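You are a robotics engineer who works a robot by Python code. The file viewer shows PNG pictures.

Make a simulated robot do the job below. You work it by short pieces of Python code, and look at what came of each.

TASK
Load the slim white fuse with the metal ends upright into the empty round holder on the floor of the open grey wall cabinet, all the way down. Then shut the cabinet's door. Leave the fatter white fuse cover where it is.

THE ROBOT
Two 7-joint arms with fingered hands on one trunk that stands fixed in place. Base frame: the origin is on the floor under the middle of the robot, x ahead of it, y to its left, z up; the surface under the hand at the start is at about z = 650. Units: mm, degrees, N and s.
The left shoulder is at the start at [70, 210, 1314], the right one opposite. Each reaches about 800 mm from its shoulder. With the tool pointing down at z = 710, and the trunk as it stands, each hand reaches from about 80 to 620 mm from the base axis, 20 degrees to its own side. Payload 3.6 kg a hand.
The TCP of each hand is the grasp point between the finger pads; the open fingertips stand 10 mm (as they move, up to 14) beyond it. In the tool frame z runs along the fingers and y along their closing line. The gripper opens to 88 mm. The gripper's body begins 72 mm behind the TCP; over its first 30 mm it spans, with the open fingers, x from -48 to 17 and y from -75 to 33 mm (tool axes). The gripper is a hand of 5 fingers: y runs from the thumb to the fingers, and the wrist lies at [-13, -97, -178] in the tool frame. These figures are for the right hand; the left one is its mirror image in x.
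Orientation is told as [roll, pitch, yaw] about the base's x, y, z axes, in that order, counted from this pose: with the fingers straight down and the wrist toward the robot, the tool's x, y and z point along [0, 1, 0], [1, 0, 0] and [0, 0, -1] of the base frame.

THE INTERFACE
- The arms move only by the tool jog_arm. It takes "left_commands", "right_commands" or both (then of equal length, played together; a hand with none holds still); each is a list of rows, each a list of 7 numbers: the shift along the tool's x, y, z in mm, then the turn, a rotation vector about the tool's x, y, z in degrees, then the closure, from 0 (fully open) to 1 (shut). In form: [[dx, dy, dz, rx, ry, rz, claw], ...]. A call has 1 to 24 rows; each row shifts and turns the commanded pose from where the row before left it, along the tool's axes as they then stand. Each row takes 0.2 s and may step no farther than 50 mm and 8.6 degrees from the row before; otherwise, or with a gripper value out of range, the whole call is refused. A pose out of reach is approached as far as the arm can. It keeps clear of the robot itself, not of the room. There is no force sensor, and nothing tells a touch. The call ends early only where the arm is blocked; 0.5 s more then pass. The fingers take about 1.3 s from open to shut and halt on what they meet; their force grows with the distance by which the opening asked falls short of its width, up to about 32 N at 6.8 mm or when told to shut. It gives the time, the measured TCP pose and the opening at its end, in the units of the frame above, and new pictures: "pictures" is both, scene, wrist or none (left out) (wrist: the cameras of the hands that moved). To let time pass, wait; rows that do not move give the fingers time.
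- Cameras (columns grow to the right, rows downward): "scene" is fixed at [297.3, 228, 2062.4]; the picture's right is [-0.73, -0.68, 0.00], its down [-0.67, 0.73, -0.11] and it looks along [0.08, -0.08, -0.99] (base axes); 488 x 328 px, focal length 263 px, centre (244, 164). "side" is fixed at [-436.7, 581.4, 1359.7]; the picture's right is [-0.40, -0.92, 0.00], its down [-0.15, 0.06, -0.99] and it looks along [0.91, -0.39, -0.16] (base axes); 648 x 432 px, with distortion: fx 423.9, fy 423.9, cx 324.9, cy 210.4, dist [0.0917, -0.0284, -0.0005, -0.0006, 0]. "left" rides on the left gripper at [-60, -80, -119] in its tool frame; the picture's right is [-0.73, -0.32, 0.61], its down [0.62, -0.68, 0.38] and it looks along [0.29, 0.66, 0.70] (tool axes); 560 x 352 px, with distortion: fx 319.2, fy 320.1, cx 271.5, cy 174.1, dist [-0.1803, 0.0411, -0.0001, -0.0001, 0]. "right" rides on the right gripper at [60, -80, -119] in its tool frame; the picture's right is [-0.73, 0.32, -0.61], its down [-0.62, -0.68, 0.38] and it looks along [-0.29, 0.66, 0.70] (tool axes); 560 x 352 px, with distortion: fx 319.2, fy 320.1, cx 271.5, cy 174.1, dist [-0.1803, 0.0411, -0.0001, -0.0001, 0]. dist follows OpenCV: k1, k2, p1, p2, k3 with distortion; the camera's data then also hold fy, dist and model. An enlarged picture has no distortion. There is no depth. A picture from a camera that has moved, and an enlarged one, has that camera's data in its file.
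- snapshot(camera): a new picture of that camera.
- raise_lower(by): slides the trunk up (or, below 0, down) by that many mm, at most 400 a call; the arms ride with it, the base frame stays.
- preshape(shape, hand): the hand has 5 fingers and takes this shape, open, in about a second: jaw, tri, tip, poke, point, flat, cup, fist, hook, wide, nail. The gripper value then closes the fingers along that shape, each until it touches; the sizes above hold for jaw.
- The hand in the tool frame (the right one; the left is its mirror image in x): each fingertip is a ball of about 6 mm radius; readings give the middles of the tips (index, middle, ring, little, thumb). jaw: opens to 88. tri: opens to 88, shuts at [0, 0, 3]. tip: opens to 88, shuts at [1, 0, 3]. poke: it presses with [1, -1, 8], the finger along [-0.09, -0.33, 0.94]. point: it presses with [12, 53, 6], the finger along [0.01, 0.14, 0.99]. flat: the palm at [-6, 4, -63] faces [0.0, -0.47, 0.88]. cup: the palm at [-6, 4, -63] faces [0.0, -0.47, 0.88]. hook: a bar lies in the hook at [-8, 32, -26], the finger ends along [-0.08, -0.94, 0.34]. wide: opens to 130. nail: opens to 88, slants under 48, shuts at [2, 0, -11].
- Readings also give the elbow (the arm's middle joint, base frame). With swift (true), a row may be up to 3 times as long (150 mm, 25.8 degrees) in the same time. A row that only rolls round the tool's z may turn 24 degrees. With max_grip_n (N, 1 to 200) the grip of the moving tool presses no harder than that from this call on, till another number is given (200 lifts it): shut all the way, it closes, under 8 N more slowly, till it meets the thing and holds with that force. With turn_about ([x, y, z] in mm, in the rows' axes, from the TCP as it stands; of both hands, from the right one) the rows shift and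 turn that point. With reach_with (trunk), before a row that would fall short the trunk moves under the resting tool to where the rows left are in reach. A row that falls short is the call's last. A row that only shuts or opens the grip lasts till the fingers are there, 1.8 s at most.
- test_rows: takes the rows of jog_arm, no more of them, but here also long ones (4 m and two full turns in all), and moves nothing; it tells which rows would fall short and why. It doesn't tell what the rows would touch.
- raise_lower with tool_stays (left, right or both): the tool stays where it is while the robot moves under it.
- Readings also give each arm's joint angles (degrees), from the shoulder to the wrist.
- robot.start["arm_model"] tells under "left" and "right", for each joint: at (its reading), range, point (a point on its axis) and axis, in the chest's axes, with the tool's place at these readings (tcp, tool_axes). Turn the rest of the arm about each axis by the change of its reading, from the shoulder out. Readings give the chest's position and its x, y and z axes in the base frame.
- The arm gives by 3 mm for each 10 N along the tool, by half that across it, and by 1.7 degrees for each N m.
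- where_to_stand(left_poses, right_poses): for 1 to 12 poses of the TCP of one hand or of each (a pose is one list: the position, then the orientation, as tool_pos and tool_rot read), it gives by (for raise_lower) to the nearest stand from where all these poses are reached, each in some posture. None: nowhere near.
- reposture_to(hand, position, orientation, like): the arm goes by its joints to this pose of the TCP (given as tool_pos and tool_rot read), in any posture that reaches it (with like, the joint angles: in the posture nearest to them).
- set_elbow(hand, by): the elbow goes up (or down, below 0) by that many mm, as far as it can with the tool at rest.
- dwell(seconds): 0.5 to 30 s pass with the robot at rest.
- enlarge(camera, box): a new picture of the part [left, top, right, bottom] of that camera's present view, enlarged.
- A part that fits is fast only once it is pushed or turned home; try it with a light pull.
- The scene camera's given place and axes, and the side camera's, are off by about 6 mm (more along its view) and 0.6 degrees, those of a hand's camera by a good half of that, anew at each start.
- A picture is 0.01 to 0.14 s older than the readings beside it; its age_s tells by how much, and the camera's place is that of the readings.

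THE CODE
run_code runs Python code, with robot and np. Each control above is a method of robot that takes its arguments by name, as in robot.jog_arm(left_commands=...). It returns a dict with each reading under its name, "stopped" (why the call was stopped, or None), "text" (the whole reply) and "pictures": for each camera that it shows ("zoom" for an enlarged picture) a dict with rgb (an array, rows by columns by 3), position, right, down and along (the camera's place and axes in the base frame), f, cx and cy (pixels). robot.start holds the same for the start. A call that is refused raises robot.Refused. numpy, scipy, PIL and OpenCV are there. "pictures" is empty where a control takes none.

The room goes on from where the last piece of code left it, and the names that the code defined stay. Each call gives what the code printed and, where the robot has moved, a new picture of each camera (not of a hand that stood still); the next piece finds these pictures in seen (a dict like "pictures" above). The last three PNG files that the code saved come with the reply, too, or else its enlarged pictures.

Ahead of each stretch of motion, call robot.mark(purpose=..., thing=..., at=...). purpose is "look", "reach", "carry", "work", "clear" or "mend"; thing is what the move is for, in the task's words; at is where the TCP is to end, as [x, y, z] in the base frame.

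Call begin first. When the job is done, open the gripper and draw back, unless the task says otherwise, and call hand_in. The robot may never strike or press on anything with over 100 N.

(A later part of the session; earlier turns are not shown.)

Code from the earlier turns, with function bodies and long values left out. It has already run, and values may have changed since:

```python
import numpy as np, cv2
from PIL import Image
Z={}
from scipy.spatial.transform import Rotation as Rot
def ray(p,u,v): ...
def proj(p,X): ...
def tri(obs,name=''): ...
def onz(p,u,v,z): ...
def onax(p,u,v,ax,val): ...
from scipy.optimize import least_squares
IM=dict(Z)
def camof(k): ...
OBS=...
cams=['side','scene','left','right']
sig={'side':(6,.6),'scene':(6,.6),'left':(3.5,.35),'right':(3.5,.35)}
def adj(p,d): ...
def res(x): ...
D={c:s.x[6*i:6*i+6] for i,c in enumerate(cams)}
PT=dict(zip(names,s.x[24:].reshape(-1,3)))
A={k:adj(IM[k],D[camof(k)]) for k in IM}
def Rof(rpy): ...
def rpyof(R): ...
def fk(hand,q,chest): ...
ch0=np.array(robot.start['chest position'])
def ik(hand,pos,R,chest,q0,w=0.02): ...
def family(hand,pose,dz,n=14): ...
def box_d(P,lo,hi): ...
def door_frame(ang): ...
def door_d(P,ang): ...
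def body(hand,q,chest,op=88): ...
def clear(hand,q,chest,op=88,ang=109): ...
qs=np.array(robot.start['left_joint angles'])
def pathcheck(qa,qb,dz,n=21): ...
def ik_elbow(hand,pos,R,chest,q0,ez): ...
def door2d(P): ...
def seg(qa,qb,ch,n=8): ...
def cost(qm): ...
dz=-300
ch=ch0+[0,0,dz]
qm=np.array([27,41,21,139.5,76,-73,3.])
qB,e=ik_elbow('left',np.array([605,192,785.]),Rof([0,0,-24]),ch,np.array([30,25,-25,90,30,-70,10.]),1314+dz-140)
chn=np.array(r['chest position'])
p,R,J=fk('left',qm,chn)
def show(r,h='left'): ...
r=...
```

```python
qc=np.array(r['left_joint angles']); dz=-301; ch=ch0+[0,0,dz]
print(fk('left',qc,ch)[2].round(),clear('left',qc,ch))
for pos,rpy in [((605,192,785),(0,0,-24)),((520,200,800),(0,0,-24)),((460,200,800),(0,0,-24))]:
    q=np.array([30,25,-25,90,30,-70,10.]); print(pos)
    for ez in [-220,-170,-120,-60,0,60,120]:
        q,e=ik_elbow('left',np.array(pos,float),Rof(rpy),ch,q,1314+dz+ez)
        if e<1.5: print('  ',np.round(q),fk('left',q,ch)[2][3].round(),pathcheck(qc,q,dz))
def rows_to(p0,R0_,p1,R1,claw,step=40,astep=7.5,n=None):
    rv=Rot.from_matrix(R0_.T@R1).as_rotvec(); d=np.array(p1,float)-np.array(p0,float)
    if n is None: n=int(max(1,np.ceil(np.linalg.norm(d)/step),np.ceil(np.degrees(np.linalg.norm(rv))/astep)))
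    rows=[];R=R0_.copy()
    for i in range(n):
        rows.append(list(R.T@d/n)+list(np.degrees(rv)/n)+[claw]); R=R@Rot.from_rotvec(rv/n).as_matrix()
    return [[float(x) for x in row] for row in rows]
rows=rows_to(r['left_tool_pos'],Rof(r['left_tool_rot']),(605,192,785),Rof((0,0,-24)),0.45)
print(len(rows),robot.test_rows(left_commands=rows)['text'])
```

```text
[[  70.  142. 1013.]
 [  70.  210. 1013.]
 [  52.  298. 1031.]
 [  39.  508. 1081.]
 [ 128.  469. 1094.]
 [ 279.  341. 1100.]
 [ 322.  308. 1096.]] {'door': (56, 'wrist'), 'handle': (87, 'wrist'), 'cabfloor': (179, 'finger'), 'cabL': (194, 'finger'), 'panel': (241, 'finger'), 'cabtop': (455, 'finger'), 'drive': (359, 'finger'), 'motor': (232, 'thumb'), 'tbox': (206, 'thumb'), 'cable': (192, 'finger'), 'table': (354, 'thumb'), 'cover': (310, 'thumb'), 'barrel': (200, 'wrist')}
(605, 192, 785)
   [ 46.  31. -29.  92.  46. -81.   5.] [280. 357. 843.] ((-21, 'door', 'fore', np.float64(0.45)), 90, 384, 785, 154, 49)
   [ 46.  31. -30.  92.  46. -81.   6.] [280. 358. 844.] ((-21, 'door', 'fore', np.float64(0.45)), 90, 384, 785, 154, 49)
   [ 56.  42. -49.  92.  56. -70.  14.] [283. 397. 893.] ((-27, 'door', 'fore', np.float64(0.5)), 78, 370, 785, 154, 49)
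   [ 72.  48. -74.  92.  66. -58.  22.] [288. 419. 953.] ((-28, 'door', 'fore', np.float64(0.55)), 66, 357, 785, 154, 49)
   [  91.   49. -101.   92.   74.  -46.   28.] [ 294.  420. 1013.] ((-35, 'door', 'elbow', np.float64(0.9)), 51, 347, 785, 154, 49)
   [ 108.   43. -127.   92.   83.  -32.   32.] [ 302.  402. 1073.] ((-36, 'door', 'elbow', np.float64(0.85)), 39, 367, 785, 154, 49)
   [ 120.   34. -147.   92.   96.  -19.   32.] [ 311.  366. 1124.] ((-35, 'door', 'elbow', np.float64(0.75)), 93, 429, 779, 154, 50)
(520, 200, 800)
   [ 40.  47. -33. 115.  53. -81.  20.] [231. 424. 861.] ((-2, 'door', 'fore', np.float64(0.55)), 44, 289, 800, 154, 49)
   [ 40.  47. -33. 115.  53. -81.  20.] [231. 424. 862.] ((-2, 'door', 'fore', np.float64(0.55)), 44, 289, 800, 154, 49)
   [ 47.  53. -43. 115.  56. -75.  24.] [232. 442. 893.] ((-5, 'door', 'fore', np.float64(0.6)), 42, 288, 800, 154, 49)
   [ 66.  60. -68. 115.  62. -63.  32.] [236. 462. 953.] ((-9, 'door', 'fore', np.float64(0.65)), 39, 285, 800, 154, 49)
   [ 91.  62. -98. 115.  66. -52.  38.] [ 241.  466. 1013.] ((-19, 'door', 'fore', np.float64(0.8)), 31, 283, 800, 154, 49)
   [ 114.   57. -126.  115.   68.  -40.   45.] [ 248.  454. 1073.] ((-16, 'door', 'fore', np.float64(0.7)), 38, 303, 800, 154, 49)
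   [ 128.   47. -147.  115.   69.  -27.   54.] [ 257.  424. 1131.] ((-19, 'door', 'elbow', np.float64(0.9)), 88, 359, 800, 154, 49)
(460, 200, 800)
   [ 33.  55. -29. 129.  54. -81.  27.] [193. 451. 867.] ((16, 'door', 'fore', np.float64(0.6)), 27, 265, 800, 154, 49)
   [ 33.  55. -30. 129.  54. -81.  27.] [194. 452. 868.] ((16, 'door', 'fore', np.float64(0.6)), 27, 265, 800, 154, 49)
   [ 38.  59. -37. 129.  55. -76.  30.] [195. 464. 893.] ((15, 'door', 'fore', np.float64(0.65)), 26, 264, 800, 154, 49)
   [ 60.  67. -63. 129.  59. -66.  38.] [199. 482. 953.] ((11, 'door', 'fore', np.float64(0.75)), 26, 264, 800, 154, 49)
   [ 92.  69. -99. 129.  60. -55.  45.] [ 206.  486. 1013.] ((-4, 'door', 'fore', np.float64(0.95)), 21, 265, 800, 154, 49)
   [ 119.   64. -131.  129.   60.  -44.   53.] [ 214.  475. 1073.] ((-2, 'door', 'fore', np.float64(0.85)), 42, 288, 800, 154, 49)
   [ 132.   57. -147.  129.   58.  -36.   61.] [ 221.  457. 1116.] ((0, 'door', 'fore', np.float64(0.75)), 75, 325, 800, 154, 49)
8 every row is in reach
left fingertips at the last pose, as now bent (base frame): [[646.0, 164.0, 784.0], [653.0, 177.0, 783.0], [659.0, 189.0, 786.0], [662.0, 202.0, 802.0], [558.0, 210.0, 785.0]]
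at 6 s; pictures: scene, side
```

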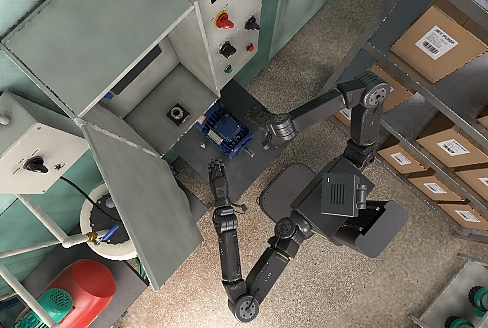

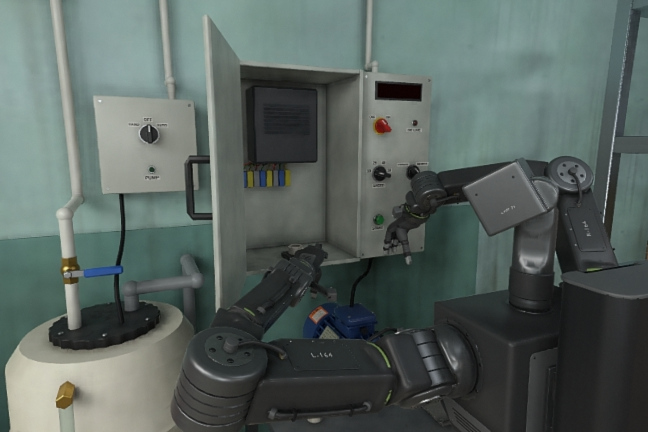

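```python
def path_rows(r,wps,h='left',step=40,astep=7.5):
    p=np.array(r[h+'_tool_pos'],float);R=Rof(r[h+'_tool_rot']);rows=[]
    for w in wps:
        R1=Rof(w[1]); rows+=rows_to(p,R,w[0],R1,w[2],step,astep,n=w[3] if len(w)>3 else None); p=np.array(w[0],float);R=R1
    return rows
def sim(q,wps,ch,h='left',n=12,ang=109):
    p,R,_=fk(h,q,ch); out=[]
    for w in wps:
        R1=Rof(w[1]); rv=Rot.from_matrix(R.T@R1).as_rotvec()
        for t in np.linspace(0,1,n+1)[1:]:
            q,e=ik(h,p+(np.array(w[0])-p)*t,R@Rot.from_rotvec(rv*t).as_matrix(),ch,q,w=0.03)
            c=clear(h,q,ch,ang=ang); k=min(c,key=lambda k:c[k][0]); out.append((np.round(q).tolist(),fk(h,q,ch)[2][3].round().tolist(),round(e,1),k,c[k]))
        p=np.array(w[0],float);R=R1
    return out
for wps in [[((605,192,785),(0,0,-24),.45),((644,176,702),(0,0,-24),.45)],
            [((400,200,790),(0,0,-24),.45),((605,192,775),(0,0,-24),.45),((644,176,702),(0,0,-24),.45)]]:
    print(robot.test_rows(left_commands=path_rows(r,wps))['text'])
    for o in sim(qc,wps,ch,n=8): print('  ',o)
```

```text
every row is in reach
left fingertips at the last pose, as now bent (base frame): [[685.0, 148.0, 701.0], [692.0, 160.0, 700.0], [697.0, 173.0, 703.0], [701.0, 185.0, 719.0], [597.0, 193.0, 702.0]]
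   ([42.0, 95.0, -27.0, 137.0, 74.0, -21.0, 26.0], [80.0, 516.0, 1041.0], np.float64(0.0), 'door', (42, 'fore'))
   ([45.0, 84.0, -29.0, 134.0, 71.0, -34.0, 24.0], [120.0, 513.0, 998.0], np.float64(0.0), 'door', (23, 'fore'))
   ([47.0, 75.0, -34.0, 130.0, 68.0, -44.0, 23.0], [155.0, 502.0, 968.0], np.float64(0.0), 'door', (6, 'fore'))
   ([50.0, 68.0, -38.0, 125.0, 65.0, -51.0, 22.0], [185.0, 488.0, 947.0], np.float64(0.0), 'door', (0, 'fore'))
   ([52.0, 62.0, -42.0, 119.0, 62.0, -57.0, 21.0], [212.0, 470.0, 931.0], np.float64(0.0), 'door', (11, 'fore'))
   ([54.0, 56.0, -46.0, 112.0, 60.0, -62.0, 20.0], [237.0, 451.0, 919.0], np.float64(0.0), 'door', (28, 'fore'))
   ([57.0, 50.0, -50.0, 103.0, 59.0, -65.0, 18.0], [260.0, 428.0, 910.0], np.float64(0.0), 'door', (38, 'elbow'))
   ([59.0, 43.0, -53.0, 92.0, 58.0, -68.0, 16.0], [283.0, 403.0, 904.0], np.float64(0.0), 'motor', (29, 'finger'))
   ([58.0, 42.0, -54.0, 91.0, 57.0, -67.0, 15.0], [285.0, 398.0, 900.0], np.float64(0.0), 'motor', (26, 'finger'))
   ([58.0, 41.0, -54.0, 89.0, 57.0, -66.0, 15.0], [287.0, 394.0, 896.0], np.float64(0.0), 'motor', (23, 'finger'))
   ([57.0, 40.0, -55.0, 87.0, 56.0, -64.0, 14.0], [289.0, 389.0, 892.0], np.float64(0.0), 'motor', (20, 'finger'))
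   ([57.0, 39.0, -55.0, 85.0, 56.0, -63.0, 13.0], [291.0, 384.0, 889.0], np.float64(0.0), 'motor', (17, 'finger'))
   ([56.0, 38.0, -56.0, 83.0, 55.0, -61.0, 12.0], [293.0, 378.0, 885.0], np.float64(0.0), 'motor', (14, 'finger'))
   ([56.0, 37.0, -56.0, 80.0, 55.0, -60.0, 12.0], [296.0, 373.0, 882.0], np.float64(0.0), 'motor', (13, 'finger'))
   ([56.0, 35.0, -56.0, 78.0, 54.0, -59.0, 11.0], [298.0, 367.0, 879.0], np.float64(0.0), 'motor', (12, 'finger'))
   ([56.0, 34.0, -57.0, 75.0, 54.0, -57.0, 10.0], [300.0, 361.0, 875.0], np.float64(0.0), 'motor', (13, 'finger'))
left hand would fall short: row 3 (row 3: joint 4 at its end (1 is at the shoulder); short by 30.0 mm and 5.0 degrees; another posture of the arm reaches the last pose; with reach_with the robot looks for a place from which the rows are in reach)
left fingertips at the last pose, as now bent (base frame): [[686.0, 148.0, 701.0], [692.0, 160.0, 700.0], [698.0, 173.0, 703.0], [702.0, 186.0, 719.0], [597.0, 193.0, 702.0]]
   ([45.0, 104.0, -31.0, 142.0, 73.0, -14.0, 31.0], [45.0, 511.0, 1073.0], np.float64(0.0), 'door', (61, 'fore'))
   ([44.0, 102.0, -32.0, 144.0, 69.0, -21.0, 35.0], [54.0, 513.0, 1065.0], np.float64(0.0), 'door', (64, 'fore'))
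   ([41.0, 98.0, -32.0, 144.0, 68.0, -28.0, 35.0], [69.0, 515.0, 1051.0], np.float64(2.7), 'door', (63, 'fore'))
   ([39.0, 93.0, -32.0, 144.0, 67.0, -37.0, 35.0], [88.0, 517.0, 1030.0], np.float64(5.1), 'door', (55, 'fore'))
   ([38.0, 87.0, -33.0, 144.0, 64.0, -46.0, 36.0], [108.0, 515.0, 1005.0], np.float64(5.4), 'door', (51, 'fore'))
   ([37.0, 82.0, -36.0, 144.0, 60.0, -55.0, 38.0], [126.0, 511.0, 979.0], np.float64(3.3), 'door', (45, 'fore'))
   ([37.0, 76.0, -39.0, 143.0, 56.0, -63.0, 40.0], [142.0, 503.0, 955.0], np.float64(0.0), 'door', (48, 'fore'))
   ([37.0, 71.0, -43.0, 141.0, 53.0, -69.0, 41.0], [157.0, 494.0, 932.0], np.float64(0.0), 'motor', (41, 'finger'))
   ([39.0, 67.0, -44.0, 136.0, 54.0, -71.0, 38.0], [173.0, 484.0, 919.0], np.float64(0.0), 'motor', (37, 'finger'))
   ([41.0, 63.0, -45.0, 130.0, 54.0, -71.0, 34.0], [189.0, 474.0, 909.0], np.float64(0.0), 'motor', (36, 'finger'))
   ([44.0, 59.0, -46.0, 125.0, 54.0, -72.0, 31.0], [205.0, 463.0, 902.0], np.float64(0.0), 'motor', (34, 'finger'))
   ([46.0, 56.0, -47.0, 119.0, 55.0, -72.0, 28.0], [220.0, 452.0, 896.0], np.float64(0.0), 'motor', (33, 'finger'))
   ([48.0, 52.0, -48.0, 113.0, 55.0, -71.0, 25.0], [235.0, 439.0, 892.0], np.float64(0.0), 'motor', (32, 'finger'))
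   ([50.0, 49.0, -48.0, 106.0, 55.0, -71.0, 21.0], [251.0, 426.0, 890.0], np.float64(0.0), 'motor', (30, 'finger'))
   ([53.0, 45.0, -49.0, 99.0, 55.0, -70.0, 18.0], [266.0, 412.0, 889.0], np.float64(0.0), 'motor', (29, 'finger'))
   ([55.0, 42.0, -50.0, 92.0, 56.0, -69.0, 14.0], [281.0, 397.0, 890.0], np.float64(0.0), 'motor', (28, 'finger'))
   ([55.0, 41.0, -50.0, 90.0, 55.0, -68.0, 14.0], [283.0, 393.0, 887.0], np.float64(0.0), 'motor', (25, 'finger'))
   ([55.0, 40.0, -51.0, 88.0, 54.0, -67.0, 13.0], [285.0, 388.0, 884.0], np.float64(0.0), 'motor', (22, 'finger'))
   ([54.0, 39.0, -51.0, 87.0, 54.0, -65.0, 12.0], [287.0, 383.0, 881.0], np.float64(0.0), 'motor', (19, 'finger'))
   ([54.0, 38.0, -51.0, 84.0, 54.0, -64.0, 12.0], [289.0, 378.0, 878.0], np.float64(0.0), 'motor', (16, 'finger'))
   ([54.0, 36.0, -52.0, 82.0, 53.0, -63.0, 11.0], [291.0, 373.0, 875.0], np.float64(0.0), 'motor', (14, 'finger'))
   ([54.0, 35.0, -52.0, 80.0, 53.0, -62.0, 10.0], [293.0, 368.0, 872.0], np.float64(0.0), 'motor', (13, 'finger'))
   ([54.0, 34.0, -53.0, 78.0, 52.0, -60.0, 9.0], [296.0, 362.0, 870.0], np.float64(0.0), 'motor', (13, 'finger'))
   ([54.0, 33.0, -53.0, 75.0, 52.0, -59.0, 8.0], [298.0, 356.0, 867.0], np.float64(0.0), 'motor', (13, 'finger'))
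at 6 s; pictures: scene, side
```

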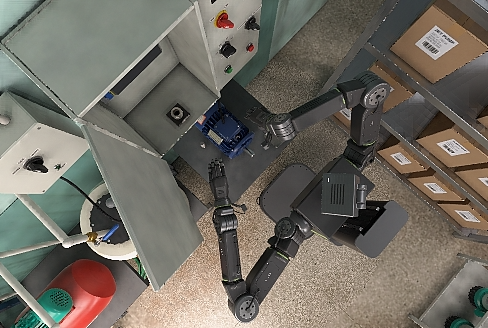

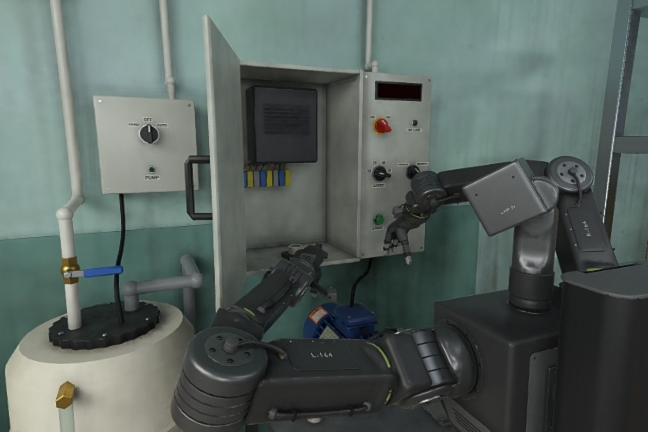

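```python
wps=[((452,212,930),(3,-34,-35),.25),((470,208,815),(0,-18,-28),.45),((632,182,765),(0,0,-24),.45)]
print(robot.test_rows(left_commands=path_rows(r,wps))['text'])
for o in sim(qc,wps,ch,n=4): print('  ',o)
```

```text
every row is in reach
left fingertips at the last pose, as now bent (base frame): [[673.0, 154.0, 764.0], [680.0, 166.0, 763.0], [686.0, 179.0, 766.0], [689.0, 192.0, 782.0], [585.0, 199.0, 765.0]]
   ([46.0, 102.0, -34.0, 140.0, 70.0, -12.0, 31.0], [52.0, 513.0, 1064.0], np.float64(0.0), 'door', (53, 'fore'))
   ([46.0, 99.0, -37.0, 141.0, 63.0, -16.0, 35.0], [64.0, 515.0, 1051.0], np.float64(0.0), 'door', (50, 'fore'))
   ([45.0, 96.0, -39.0, 140.0, 58.0, -20.0, 38.0], [78.0, 517.0, 1037.0], np.float64(0.0), 'door', (47, 'fore'))
   ([43.0, 92.0, -41.0, 140.0, 54.0, -25.0, 39.0], [92.0, 517.0, 1022.0], np.float64(0.0), 'door', (41, 'fore'))
   ([42.0, 88.0, -43.0, 139.0, 52.0, -30.0, 39.0], [106.0, 515.0, 1005.0], np.float64(0.0), 'door', (36, 'fore'))
   ([41.0, 84.0, -44.0, 137.0, 50.0, -35.0, 38.0], [120.0, 512.0, 988.0], np.float64(0.0), 'door', (33, 'fore'))
   ([40.0, 80.0, -46.0, 135.0, 49.0, -39.0, 38.0], [133.0, 508.0, 970.0], np.float64(0.0), 'door', (32, 'fore'))
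   ([40.0, 76.0, -48.0, 133.0, 47.0, -43.0, 37.0], [146.0, 502.0, 952.0], np.float64(0.0), 'door', (38, 'fore'))
   ([46.0, 66.0, -51.0, 123.0, 52.0, -51.0, 30.0], [188.0, 480.0, 925.0], np.float64(0.0), 'door', (39, 'fore'))
   ([52.0, 57.0, -54.0, 112.0, 55.0, -57.0, 25.0], [228.0, 453.0, 910.0], np.float64(0.0), 'motor', (34, 'finger'))
   ([57.0, 48.0, -56.0, 99.0, 57.0, -61.0, 20.0], [265.0, 421.0, 904.0], np.float64(0.0), 'motor', (25, 'finger'))
   ([62.0, 39.0, -58.0, 84.0, 58.0, -63.0, 14.0], [300.0, 383.0, 906.0], np.float64(0.0), 'motor', (17, 'finger'))
at 6 s; pictures: scene, side
```

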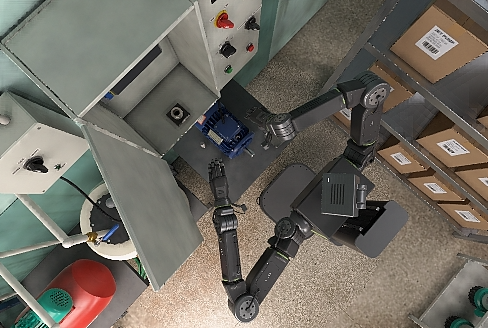

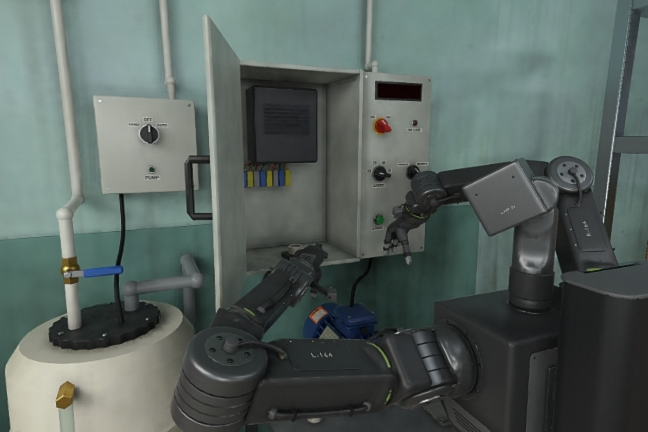

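```python
wps=[((450,212,930),(3,-34,-35),.25),((464,208,815),(0,-18,-28),.45)]
r=robot.jog_arm(left_commands=path_rows(r,wps),pictures='none')
show(r); print(r['left_fingertips'])
qc=np.array(r['left_joint angles']); ch=np.array(r['chest position']); print(clear('left',qc,ch))
for o in sim(qc,[((632,182,765),(0,0,-24),.45)],ch,n=5): print('  ',o)
```

```text
None t 8.2 [463.5, 205.3, 814.1] [-0.3, -18.1, -28.4] w 47.3 q [38.6, 76.6, -47.8, 134.6, 46.2, -43.2, 38.5] elbow [143.5, 504.8, 955.1] chest [0.6, 0.2, 1012.7]
[[-5.2, 30.7, 3.2], [8.7, 29.9, 3.4], [23.0, 31.1, -0.5], [35.8, 33.2, -10.5], [-0.4, -31.1, 1.9]]
{'door': (41, 'fore'), 'handle': (191, 'fore'), 'cabfloor': (190, 'finger'), 'cabL': (214, 'finger'), 'panel': (254, 'finger'), 'cabtop': (602, 'wrist'), 'drive': (497, 'finger'), 'motor': (54, 'finger'), 'tbox': (73, 'finger'), 'cable': (144, 'finger'), 'table': (136, 'thumb'), 'cover': (101, 'thumb'), 'barrel': (117, 'fore')}
   ([44.0, 68.0, -50.0, 126.0, 51.0, -50.0, 32.0], [177.0, 485.0, 929.0], np.float64(0.0), 'door', (40, 'fore'))
   ([49.0, 60.0, -52.0, 117.0, 53.0, -55.0, 27.0], [210.0, 464.0, 914.0], np.float64(0.0), 'motor', (36, 'finger'))
   ([53.0, 53.0, -54.0, 107.0, 55.0, -59.0, 23.0], [241.0, 441.0, 906.0], np.float64(0.0), 'motor', (28, 'finger'))
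   ([57.0, 46.0, -56.0, 96.0, 57.0, -62.0, 19.0], [271.0, 414.0, 903.0], np.float64(0.0), 'motor', (22, 'finger'))
   ([61.0, 39.0, -58.0, 83.0, 58.0, -64.0, 14.0], [300.0, 382.0, 905.0], np.float64(0.0), 'motor', (17, 'finger'))
at 8 s; pictures: scene, left, side
```

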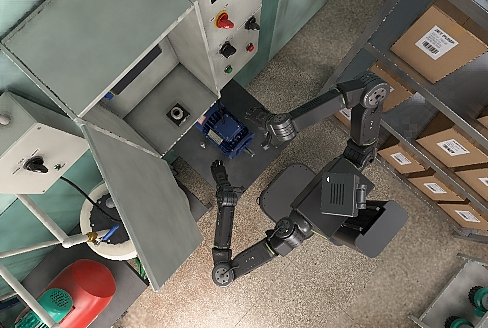

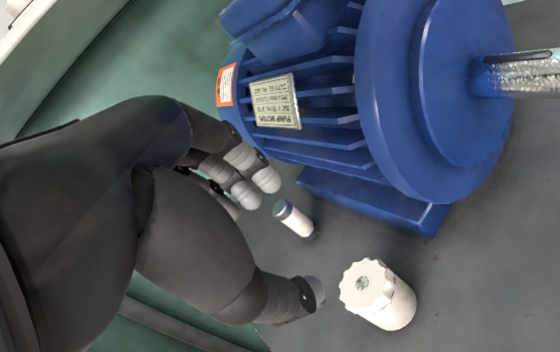

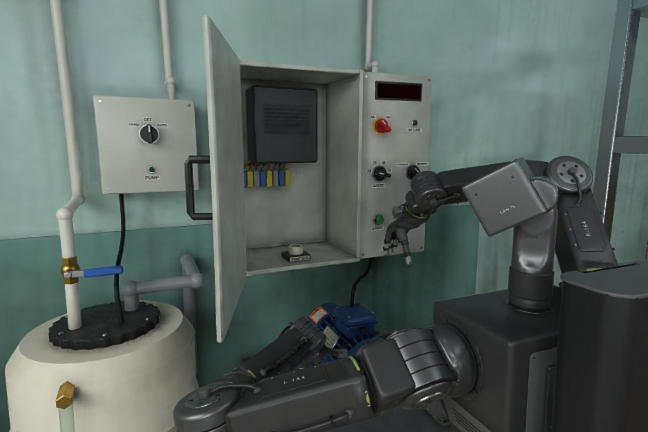

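```python
Z['l6']=robot.enlarge(camera='left',box=[255,185,430,340])['pictures']['zoom']; RD={'l6':r}
for u,v in [(275,295),(375,182),(464,265),(360,388)]:
    for x in [480]:
        X=onax(A['s5'],u,v,0,x); print(X.round(),np.hypot(X[1]-46,X[2]-759).round())
print(proj(Z['l6'],PT['fuse']),proj(Z['l6'],PT['cover']))
```

```text
[480. 135. 769.] 90.0
[480.  44. 850.] 91.0
[480. -47. 756.] 93.0
[480.  54. 665.] 94.0
[129.83108309  36.79372084] [297.57416975 191.15503826]
at 8 s; pictures: 047_zoom.png
```

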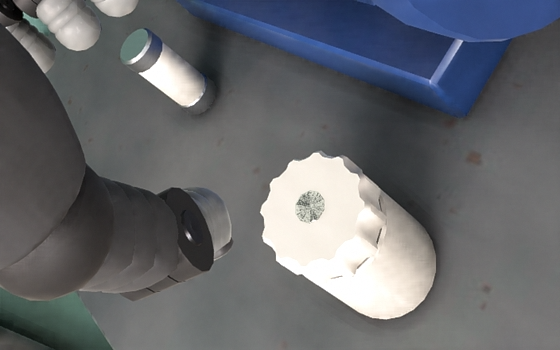

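```python
IM.update(Z)
OBS['fuse']+=[('l5',144,70),('r5',340,76),('l6',135,46)]
OBS['cover']+=[('l5',286,246),('r5',57,243),('l6',310,206)]
OBS['mbaseFL']+=[('l5',409,205),('l6',465,118)]
OBS['plate1']+=[('r5',333,180)]; OBS['plate2']+=[('r5',406,186)]; OBS['screwFL']+=[('r5',448,182)]
OBS.pop('screwBL',None); OBS.pop('cabFL',None)
def adj2(p,d,e=None):
    C=np.array([p['right'],p['down'],p['along']],float).T
    u,s_,vt=np.linalg.svd(C); C=u@vt
    q=dict(p); pos=np.array(p['position'])+C@d[:3]; C=C@Rot.from_rotvec(np.radians(d[3:])).as_matrix()
    if e is not None: pos=pos+e[:3]; C=Rot.from_rotvec(np.radians(e[3:])).as_matrix()@C
    q['position']=pos; q['right'],q['down'],q['along']=C.T; return q
def stand(k): return (camof(k),)+tuple(np.round(IM[k]['position'],1)) if camof(k) in('left','right') else None
def BA(show_=('fuse','cover','holder'),extra=None):
    global D2,PT,A,E2
    names=list(OBS); st=sorted({stand(k) for n in names for k,_,_ in OBS[n] if stand(k)}); ns=len(st)
    X0=np.array([PT[n] if n in PT else tri([(IM[k],u,v) for k,u,v in OBS[n]],n) for n in names])
    keys=sorted({k for n in names for k,_,_ in OBS[n]})
    def unpack(x):
        Dd={c:x[6*i:6*i+6] for i,c in enumerate(cams)}; Ee={s:x[24+6*i:30+6*i] for i,s in enumerate(st)}
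        return Dd,Ee,x[24+6*ns:].reshape(-1,3)
    def res(x):
        Dd,Ee,X=unpack(x); r=[]
        for c in cams: r+=list(Dd[c][:3]/sig[c][0]*1.3)+list(Dd[c][3:]/sig[c][1]*1.3)
        for s in st: r+=list(Ee[s][:3]/0.8)+list(Ee[s][3:]/0.12)
        Aa={k:adj2(IM[k],Dd[camof(k)],Ee.get(stand(k))) for k in keys}
        for n,Xn in zip(names,X):
            for k,u,v in OBS[n]: r+=list((proj(Aa[k],Xn)-[u,v])/1.2)
        if extra: r+=extra(Dd,Aa,dict(zip(names,X)))
        return np.array(r)
    s=least_squares(res,np.r_[np.zeros(24+6*ns),X0.ravel()],loss='soft_l1',max_nfev=40)
    D2,E2,X=unpack(s.x); PT=dict(PT); PT.update(zip(names,X))
    A={k:adj2(IM[k],D2[camof(k)],E2.get(stand(k))) for k in IM}
    print({c:np.round(d,2).tolist() for c,d in D2.items()}); print({s_:np.round(e,2).tolist() for s_,e in E2.items()})
    for n in show_: print(n,np.round(PT[n],1),[(k,np.round(proj(A[k],PT[n])-[u,v],1).tolist()) for k,u,v in OBS[n]])
BA()
f=PT['fuse']
r=robot.jog_arm(left_commands=path_rows(r,[((f[0]-8,f[1]+5,f[2]+42),(0,0,-24),.45)]),pictures='none')
show(r); print(r['left_fingertips'])
Z['l7']=robot.enlarge(camera='left',box=[200,130,400,330])['pictures']['zoom']; RD['l7']=r
print(proj(adj2(Z['l7'],D2['left']),PT['fuse']))
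```

```text
Traceback (most recent call last):
  File "code27", line 37, in <module>
    BA()
    ~~^^
  File "code27", line 34, in BA
    A={k:adj2(IM[k],D2[camof(k)],E2.get(stand(k))) for k in IM}
                       ~~~~~^^^
  File "code7", line 4, in camof
    def camof(k): return {'s':'side','c':'scene','l':'left','r':'right'}[k[0].lower()]
                         ~~~~~~~~~~~~~~~~~~~~~~~~~~~~~~~~~~~~~~~~~~~~~~~^^^^^^^^^^^^^^
KeyError: 'h'
at 8 s; pictures: none, as the robot has not moved
```

```python
for k in ['h1','h2','h3']: IM.pop(k,None); Z.pop(k,None)
BA()
f=PT['fuse']
assert np.linalg.norm(f-[644,176.5,714])<10
r=robot.jog_arm(left_commands=path_rows(r,[((f[0]-8,f[1]+5,f[2]+42),(0,0,-24),.45)]),pictures='none')
show(r); print(r['left_fingertips'])
Z['l7']=robot.enlarge(camera='left',box=[200,130,400,330])['pictures']['zoom']; RD['l7']=r
print(proj(adj2(Z['l7'],D2['left']),PT['fuse']))
```

```text
{'side': [0.18, 0.23, -1.67, -0.22, 0.08, -0.2], 'scene': [0.72, -6.02, -0.73, 0.15, -0.1, -0.17], 'left': [-0.54, 0.27, 7.4, -0.07, -0.1, 0.62], 'right': [-1.21, -1.09, 0.07, 0.07, 0.05, -0.08]}
{('left', np.float64(244.7), np.float64(283.9), np.float64(1234.4)): [-0.09, 0.56, -0.02, 0.13, 0.04, 0.07], ('left', np.float64(246.4), np.float64(286.4), np.float64(1533.4)): [-0.2, -0.11, -0.15, -0.01, 0.02, -0.06], ('left', np.float64(334.7), np.float64(207.1), np.float64(903.4)): [0.25, -0.46, 0.16, -0.04, -0.04, -0.03], ('right', np.float64(368.7), np.float64(54.9), np.float64(1188.3)): [-0.13, 0.08, -0.01, 0.01, -0.01, -0.01], ('right', np.float64(368.8), np.float64(54.1), np.float64(1487.0)): [0.17, 0.04, -0.02, -0.02, -0.0, 0.03]}
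fuse [646.  178.6 709. ] [('s1', [0.6, -0.2]), ('l1', [-0.2, 0.5]), ('r1', [-0.4, 0.1]), ('c1', [-0.1, 0.6]), ('l5', [-0.9, 0.6]), ('r5', [0.8, -0.0]), ('l6', [0.3, -0.3])]
cover [501.2 198.2 700.7] [('s1', [-0.3, -0.1]), ('l1', [0.4, -0.0]), ('r1', [0.3, 0.6]), ('c1', [-0.1, -0.1]), ('l5', [-0.9, -0.4]), ('r5', [-0.2, 0.3]), ('l6', [0.1, 0.1])]
holder [ 721.8  168.9 1049.3] [('s2', [1.3, 0.4]), ('l2', [0.0, 0.2]), ('r2', [0.1, -0.7]), ('c1', [-0.4, 0.5])]
None t 10.6 [638.4, 187.5, 752.7] [0.2, 0.0, -23.8] w 47.5 q [60.9, 38.5, -58.2, 81.9, 57.7, -62.1, 12.8] elbow [301.2, 382.0, 901.8] chest [2.5, -0.5, 1012.7]
[[-5.2, 30.7, 3.2], [8.7, 29.9, 3.4], [23.0, 31.1, -0.5], [35.8, 33.2, -10.5], [-0.4, -31.1, 1.9]]
[319.76884218 171.00097124]
at 11 s; pictures: scene, left, side, 049_zoom.png
```

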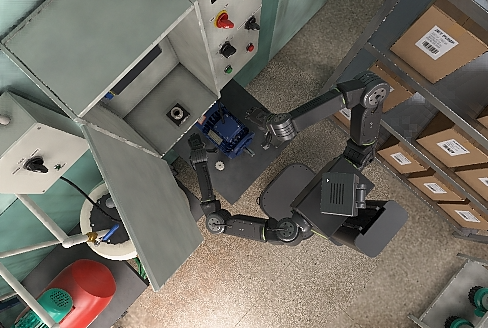

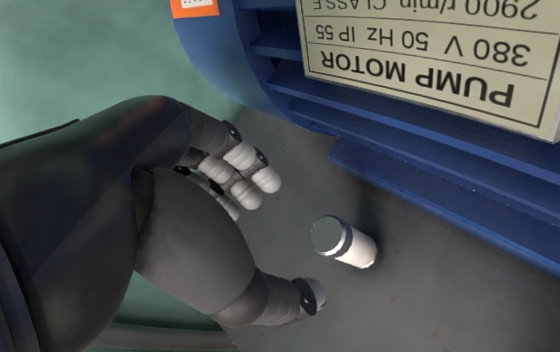

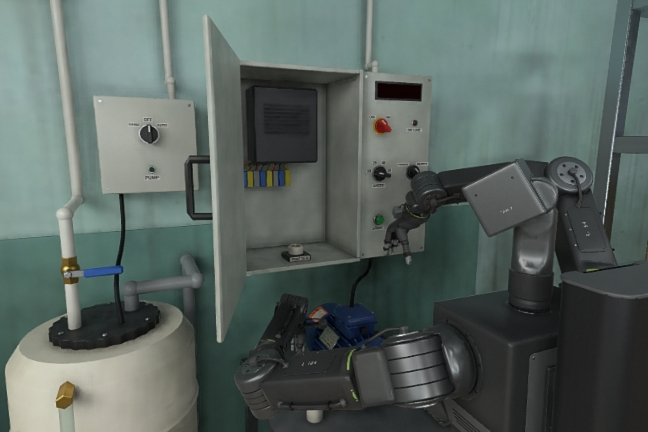

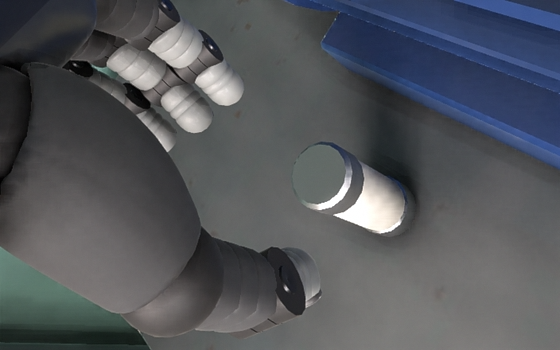

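```python
IM.update(Z); OBS['fuse']+=[('l7',319,173.5)]
BA()
from PIL import ImageDraw
def draw(k,circles=(),lines=(),name='o.png',sc=2,cam=None):
    p=cam or A[k]; im=Image.fromarray(IM[k]['rgb']).resize((IM[k]['rgb'].shape[1]*sc,IM[k]['rgb'].shape[0]*sc),Image.BICUBIC); d=ImageDraw.Draw(im)
    for X,rad in circles:
        u,v=(proj(p,X)+.5)*sc; rr=rad*p['f']/((np.array(X)-p['position'])@p['along'])*sc; d.ellipse([u-rr,v-rr,u+rr,v+rr],outline=(255,0,0))
    for L in lines: d.line([tuple((proj(p,X)+.5)*sc) for X in L],fill=(0,255,0))
    im.save(name)
def circ(c,rad,ax=(0,0,1)):
    ax=np.array(ax,float);ax/=np.linalg.norm(ax); a=np.cross(ax,[0.3,1,0.01]);a/=np.linalg.norm(a);b=np.cross(ax,a)
    return [np.array(c)+rad*(np.cos(t)*a+np.sin(t)*b) for t in np.linspace(0,2*np.pi,49)]
def tips(r): return [np.array(r['left_tool_pos'])+Rof(r['left_tool_rot'])@t for t in r['left_fingertips']]
f=PT['fuse']
draw('l7',[(t,6) for t in tips(r)],[circ(f,9.5),circ(f-[0,0,2],11),circ(f-[0,0,58],11)])
print(Rof(r['left_tool_rot']).T@(f-r['left_tool_pos']))
```

```text
{'side': [0.26, 0.1, -1.66, -0.22, 0.06, -0.19], 'scene': [0.72, -6.0, -0.67, 0.13, -0.11, -0.18], 'left': [-0.62, 0.04, 7.14, -0.1, -0.12, 0.63], 'right': [-1.29, -1.24, -0.1, 0.09, 0.01, -0.08]}
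{('left', np.float64(244.7), np.float64(283.9), np.float64(1234.4)): [-0.09, 0.59, -0.02, 0.14, 0.04, 0.07], ('left', np.float64(246.4), np.float64(286.4), np.float64(1533.4)): [-0.21, -0.1, -0.17, -0.01, 0.03, -0.06], ('left', np.float64(334.7), np.float64(207.1), np.float64(903.4)): [0.24, -0.25, 0.18, -0.03, -0.04, -0.02], ('left', np.float64(540.8), np.float64(164.9), np.float64(872.0)): [0.02, -0.2, -0.0, -0.01, -0.0, -0.01], ('right', np.float64(368.7), np.float64(54.9), np.float64(1188.3)): [-0.14, 0.12, 0.0, 0.02, -0.01, -0.01], ('right', np.float64(368.8), np.float64(54.1), np.float64(1487.0)): [0.17, 0.02, -0.02, -0.02, -0.0, 0.03]}
fuse [645.6 179.2 709.5] [('s1', [0.6, -0.1]), ('l1', [-0.2, 0.5]), ('r1', [-0.4, 0.1]), ('c1', [-0.1, 0.6]), ('l5', [-0.9, 0.6]), ('r5', [0.7, -0.1]), ('l6', [0.2, -0.3]), ('l7', [0.1, -0.1])]
cover [500.8 198.6 701.3] [('s1', [-0.2, -0.1]), ('l1', [0.4, -0.1]), ('r1', [0.3, 0.6]), ('c1', [-0.1, -0.1]), ('l5', [-0.9, -0.4]), ('r5', [-0.2, 0.3]), ('l6', [0.0, 0.2])]
holder [ 721.4  169.3 1049.7] [('s2', [1.3, 0.4]), ('l2', [0.0, 0.2]), ('r2', [0.1, -0.7]), ('c1', [-0.3, 0.5])]
[-4.87110079  9.9309205  43.13347354]
at 11 s; pictures: o.png
```

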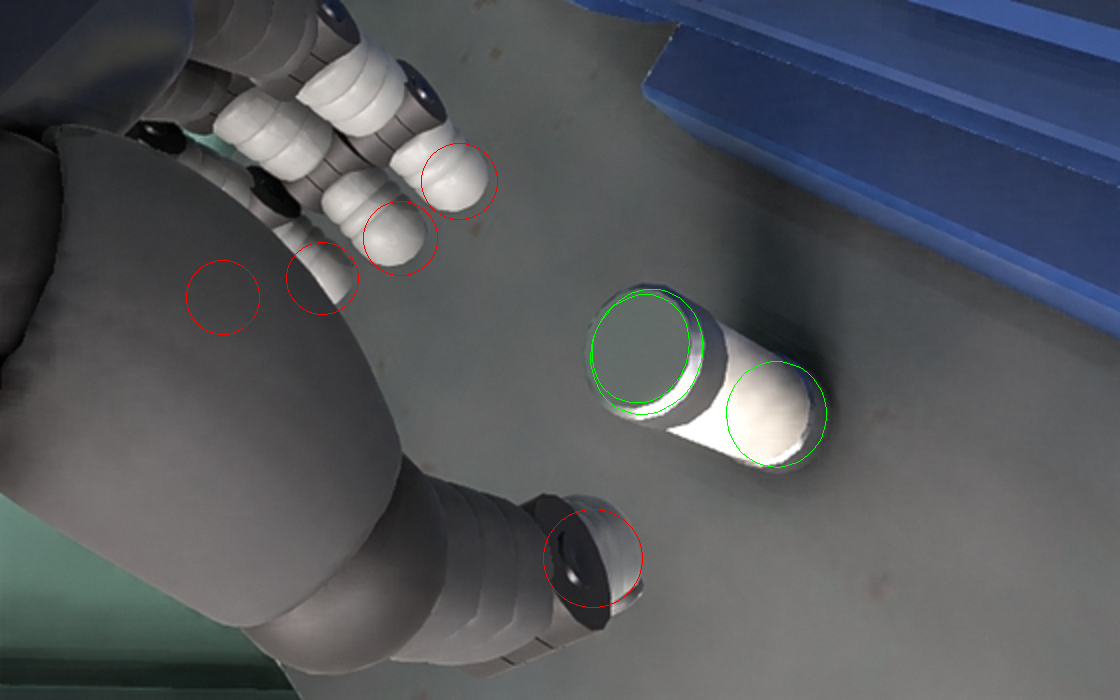

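```python
rows=[[-4,6.5,14,0,0,0,.45],[-1.9,3.1,17,0,0,0,.45],[0,0,16,0,0,0,.45],[0,0,9,0,0,0,.45]]
r=robot.jog_arm(left_commands=rows,pictures='none'); show(r)
Z['l8']=robot.enlarge(camera='left',box=[200,130,400,330])['pictures']['zoom']; RD['l8']=r
IM.update(Z); A['l8']=adj2(Z['l8'],D2['left'])
print(Rof(r['left_tool_rot']).T@(f-r['left_tool_pos']))
draw('l8',[(t,6) for t in tips(r)],[circ(f,10.3),circ(f-[0,0,2],12),circ(f-[0,0,58],12)])
```

```text
None t 12.0 [643.8, 174.8, 697.3] [0.3, 0.0, -23.8] w 47.5 q [57.0, 34.9, -60.6, 76.2, 54.5, -55.3, 12.2] elbow [302.4, 366.3, 881.5] chest [3.9, 0.4, 1012.9]
[  4.78441072  -0.13488697 -12.22490251]
at 12 s; pictures: scene, left, side, o.png
```

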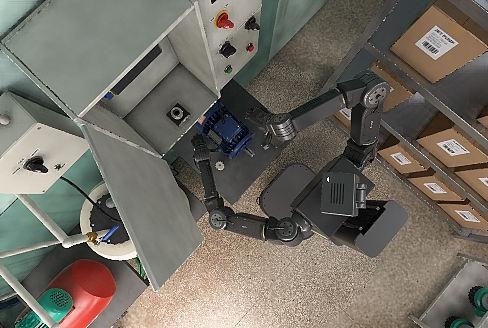

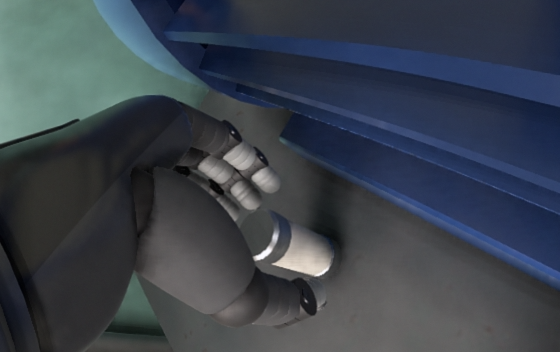

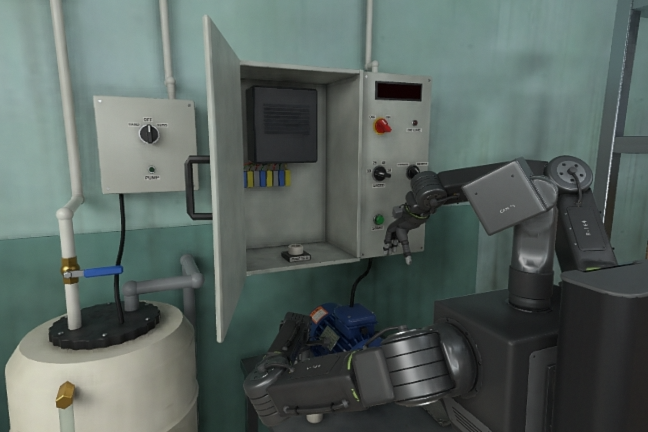

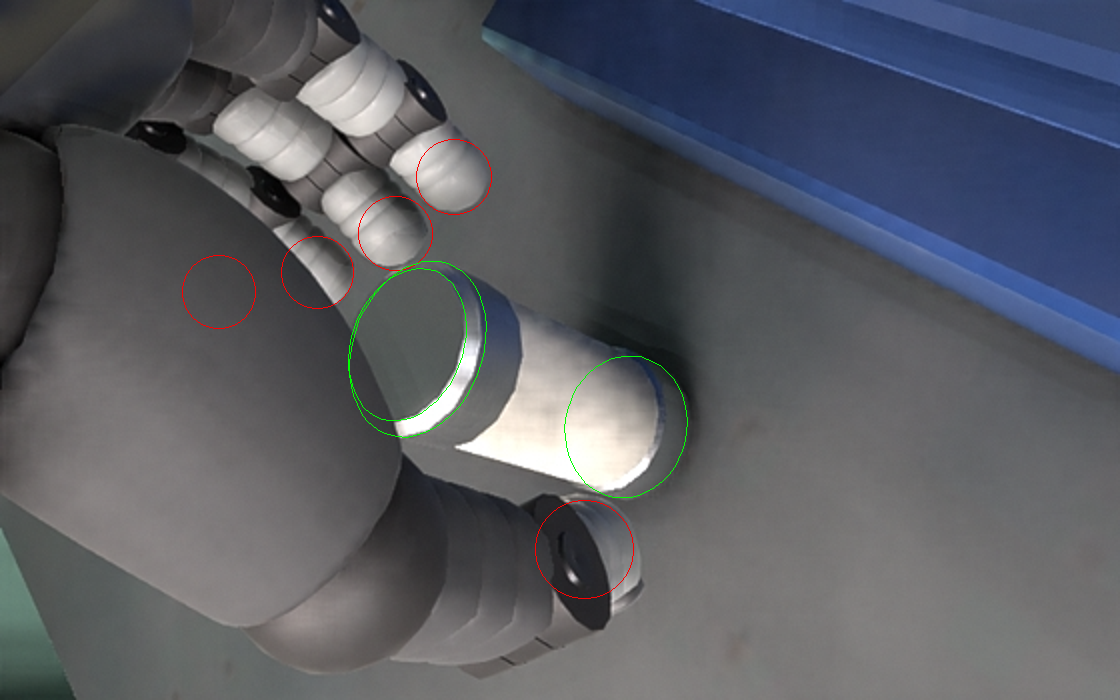

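```python
RD['l1']=robot.start
def camT(p):
    C=np.array([p['right'],p['down'],p['along']],float).T; u,s_,vt=np.linalg.svd(C); return np.array(p['position'],float),u@vt
ps=[];Cs=[]
for k,rr in RD.items():
    o,C=camT(IM[k]); R=Rof(rr['left_tool_rot']); ps.append(R.T@(o-rr['left_tool_pos'])); Cs.append(R.T@C); print(k,ps[-1].round(1),Cs[-1][:,2].round(4))
cp=np.array([-60,-80,-119.]); cC=Rot.from_matrix(np.array(Cs)).mean().as_matrix()
def toolpose_from_cam(p):
    # p: corrected camera -> tool pose
    o,C=camT(p); C0=C@Rot.from_rotvec(np.radians(D2['left'][3:])).as_matrix().T; o0=o-C0@D2['left'][:3]; R=C0@cC.T; return o0-R@cp,R
for k in ['l7','l8']:
    t,R=toolpose_from_cam(A[k]); print(k,t.round(1),rpyof(R).round(2),'fuse in tool',(R.T@(f-t)).round(1))
t,R=toolpose_from_cam(A['l8'])
draw('l8',[(t+R@x,6) for x in r['left_fingertips']],[circ(f,10.3),circ(f-[0,0,2],12),circ(f-[0,0,58],12)],sc=1)
```

```text
l6 [ -60.3  -80.8 -120. ] [0.2908 0.6574 0.6952]
l7 [ -59.6  -80.2 -119.5] [0.292  0.6565 0.6955]
l8 [ -59.7  -81.4 -119.7] [0.2888 0.6559 0.6974]
l1 [ -58.5  -80.9 -119.3] [0.2915 0.6584 0.6939]
l7 [638.4 187.9 753.3] [  0.36   0.07 -23.88] fuse in tool [-5.4 10.1 43.7]
l8 [642.4 175.4 697.7] [  0.17   0.11 -23.84] fuse in tool [  4.8   1.4 -11.8]
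at 12 s; pictures: o.png
```

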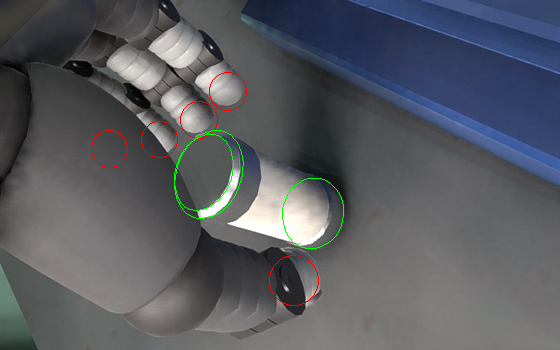

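```python
r=robot.jog_arm(left_commands=[[3.4,0.7,1.0,0,0,0,.5],[0,0,0,0,0,0,.55],[0,0,0,0,0,0,1.0]],max_grip_n=18,pictures='none'); show(r); print(r['left_fingertips'])
Z['l9']=robot.enlarge(camera='left',box=[200,130,400,330])['pictures']['zoom']; RD['l9']=r
IM.update(Z); A['l9']=adj2(Z['l9'],D2['left'])
t,R=toolpose_from_cam(A['l9']); print(t.round(1),rpyof(R).round(2),'fuse in tool',(R.T@(f-t)).round(1))
draw('l9',[(t+R@x,6) for x in r['left_fingertips']],[circ(f,10.3),circ(f-[0,0,2],12),circ(f-[0,0,58],12)],sc=2)
```

```text
None t 14.2 [645.7, 177.8, 697.0] [0.2, 0.0, -23.8] w 14.5 q [57.1, 34.8, -60.4, 75.1, 55.0, -54.9, 11.2] elbow [301.5, 364.5, 881.9] chest [3.9, 0.4, 1012.9]
[[-5.9, 12.7, 3.7], [9.3, 12.9, 3.2], [23.4, 6.9, -0.6], [35.3, 8.3, -10.3], [1.0, -15.3, 2.7]]
[645.  178.1 695.9] [  0.18   0.06 -23.84] fuse in tool [  1.2   0.1 -13.6]
at 14 s; pictures: scene, left, side, o.png
```

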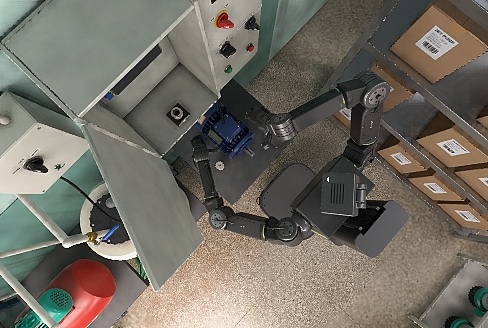

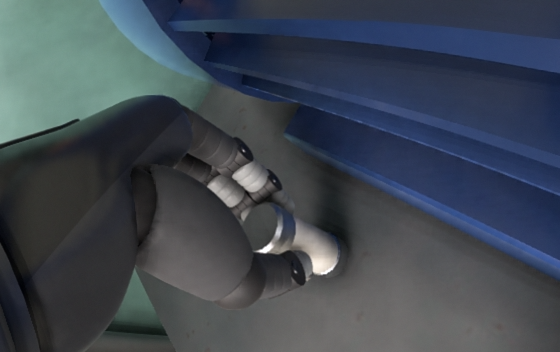

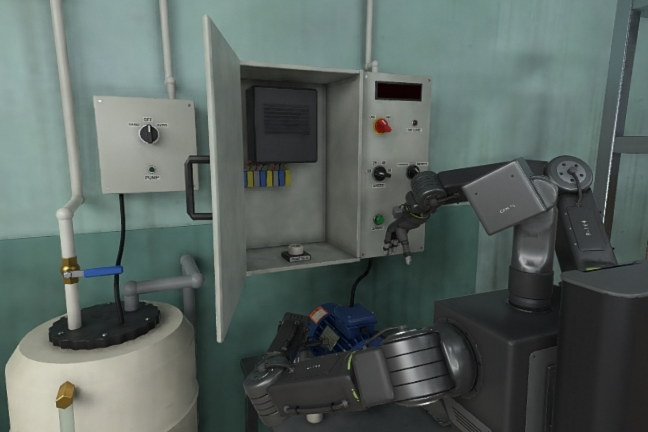

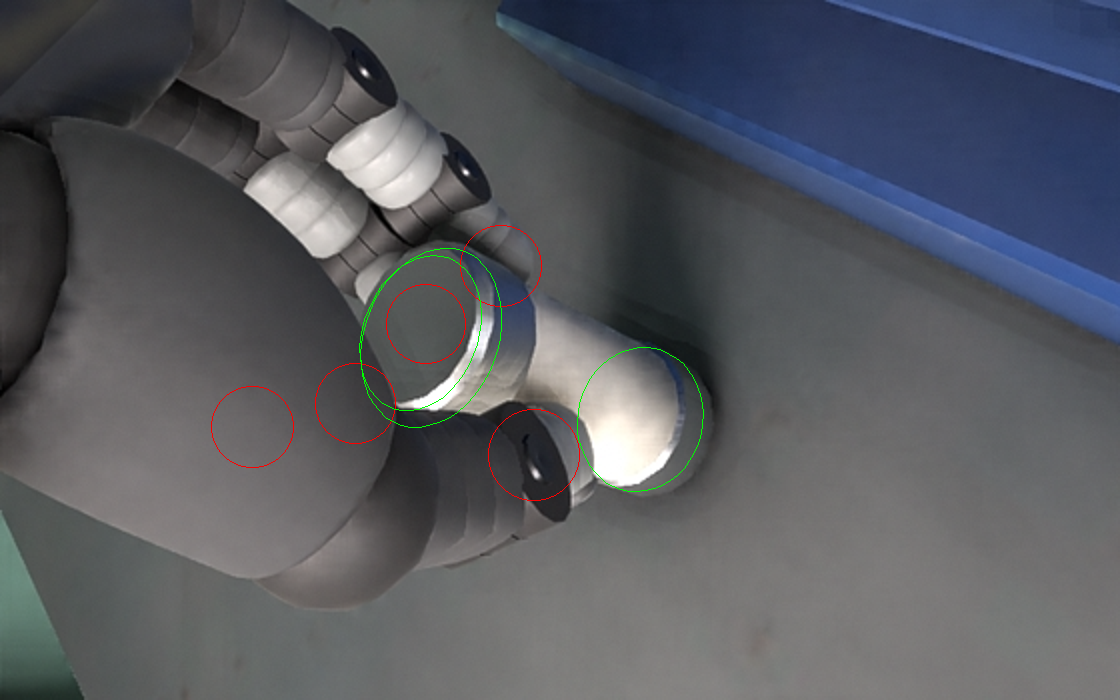

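```python
robot.mark(purpose='carry',thing='slim white fuse',at=[721,169,1072])
wps=[((643,180,712),(0.2,0,-23.8),1.0,1),((620,185,724),(0,0,-23),1.0,1),((586,188,727),(0,0,-22),1.0,2)]
r=robot.jog_arm(left_commands=path_rows(r,wps),pictures='none'); show(r)
qc=np.array(r['left_joint angles']); ch=np.array(r['chest position'])
p,R,J=fk('left',qc,ch); q=qc
for d in [0,-30,-50,-60,-70,-80,-90]:
    q,e=ik_elbow('left',p,R,ch,q,J[3][2]+d); P,rr,nm=body('left',q,ch,op=16); dd=door2d(P)-rr
    print(d,q.round(),fk('left',q,ch)[2][3].round(),round(dd.min()),nm[dd.argmin()],'front',(P[:,0]+rr).max().round())
Z['l10']=robot.enlarge(camera='left',box=[200,130,400,330])['pictures']['zoom']; RD['l10']=r
```

```text
None t 15.7 [585.9, 189.4, 725.1] [-0.2, 0.0, -22.3] w 11.3 q [53.1, 45.7, -58.1, 96.2, 52.1, -61.1, 22.7] elbow [263.9, 411.3, 887.1] chest [3.9, 0.6, 1012.9]
0 [ 53.  46. -58.  96.  52. -61.  23.] [267. 412. 887.] -10 elbow front 644.0
-30 [ 45.  41. -46.  96.  48. -67.  17.] [260. 397. 857.] 6 elbow front 644.0
-50 [ 41.  38. -38.  96.  45. -71.  13.] [256. 382. 837.] 21 elbow front 644.0
-60 [ 39.  35. -35.  96.  43. -73.  11.] [254. 374. 827.] 29 elbow front 644.0
-70 [ 37.  33. -31.  96.  41. -75.   9.] [252. 364. 817.] 39 elbow front 644.0
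-80 [ 35.  30. -27.  96.  39. -77.   6.] [250. 353. 807.] 50 elbow front 644.0
-90 [ 34.  27. -23.  96.  37. -79.   3.] [249. 339. 797.] 63 elbow front 644.0
at 16 s; pictures: scene, left, side, 058_zoom.png
```

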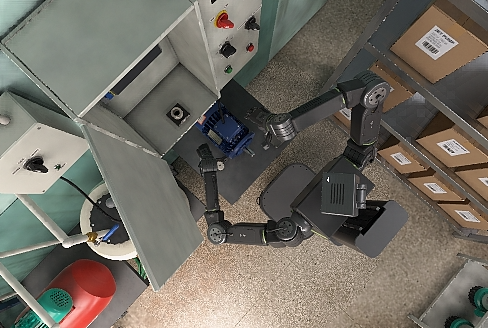

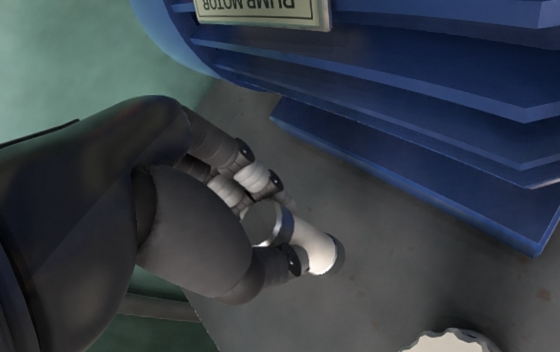

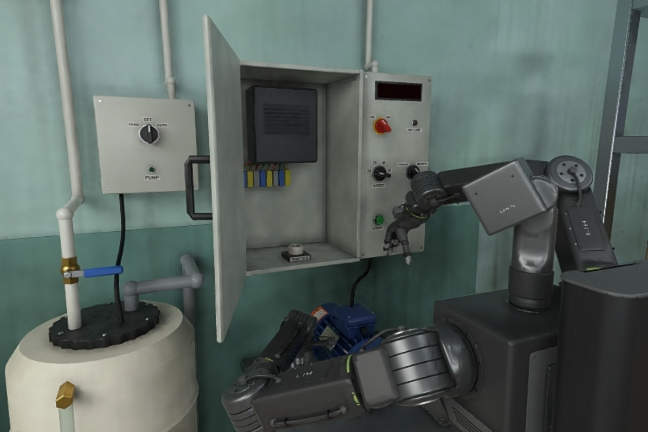

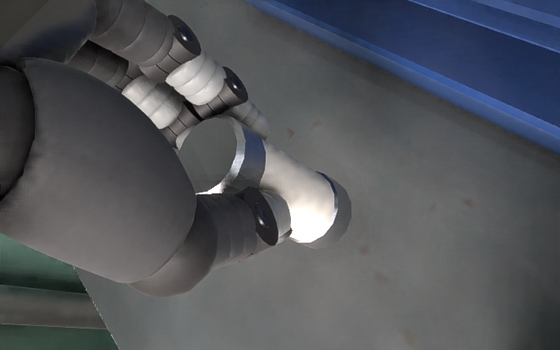

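```python
print(r['left_fingertips'])
IM.update(Z); A['l10']=adj2(Z['l10'],D2['left'])
def intool(k):
    t,R=toolpose_from_cam(A[k]); p=dict(A[k]); p['position']=R.T@(p['position']-t)
    for a in ['right','down','along']: p[a]=R.T@p[a]
    return p
pt=intool('l10')
for u,v in [(183,32),(200,45),(235,85),(247,90)]:
    print(onax(pt,u,v,0,-12).round(1))
print('cab front', PT['cabFR'], onz(A['c1'],75,244,1003), onz(A['c1'],304,6,1003))
Z['l10b']=robot.enlarge(camera='left',box=[225,180,365,290])['pictures']['zoom']; IM.update(Z); A['l10b']=adj2(Z['l10b'],D2['left'])
pt=intool('l10b')
ft_=np.array([1.2,0.1,-13.6])
draw('l10b',[(x,6) for x in r['left_fingertips']],[circ(ft_,10.3),circ(ft_+[0,0,2],12),circ(ft_+[0,0,58],12)],sc=2,cam=pt)
print(robot.snapshot(camera='left')['text'])
```

```text
[[-5.6, 11.5, 4.2], [10.0, 11.3, 3.0], [23.6, 6.4, 0.6], [35.3, 8.3, -10.3], [0.2, -13.5, 1.9]]
[-12.   35.4 -23. ]
[-12.   34.1 -16.2]
[-12.   22.7  -5.5]
[-12.   24.    1.3]
cab front [655.3951454   -9.97773897 998.79888552] [ 650.33389808  345.11253519 1003.        ] [ 652.68573687   -8.84304386 1003.        ]
taken
at 16 s; pictures: o.png
```

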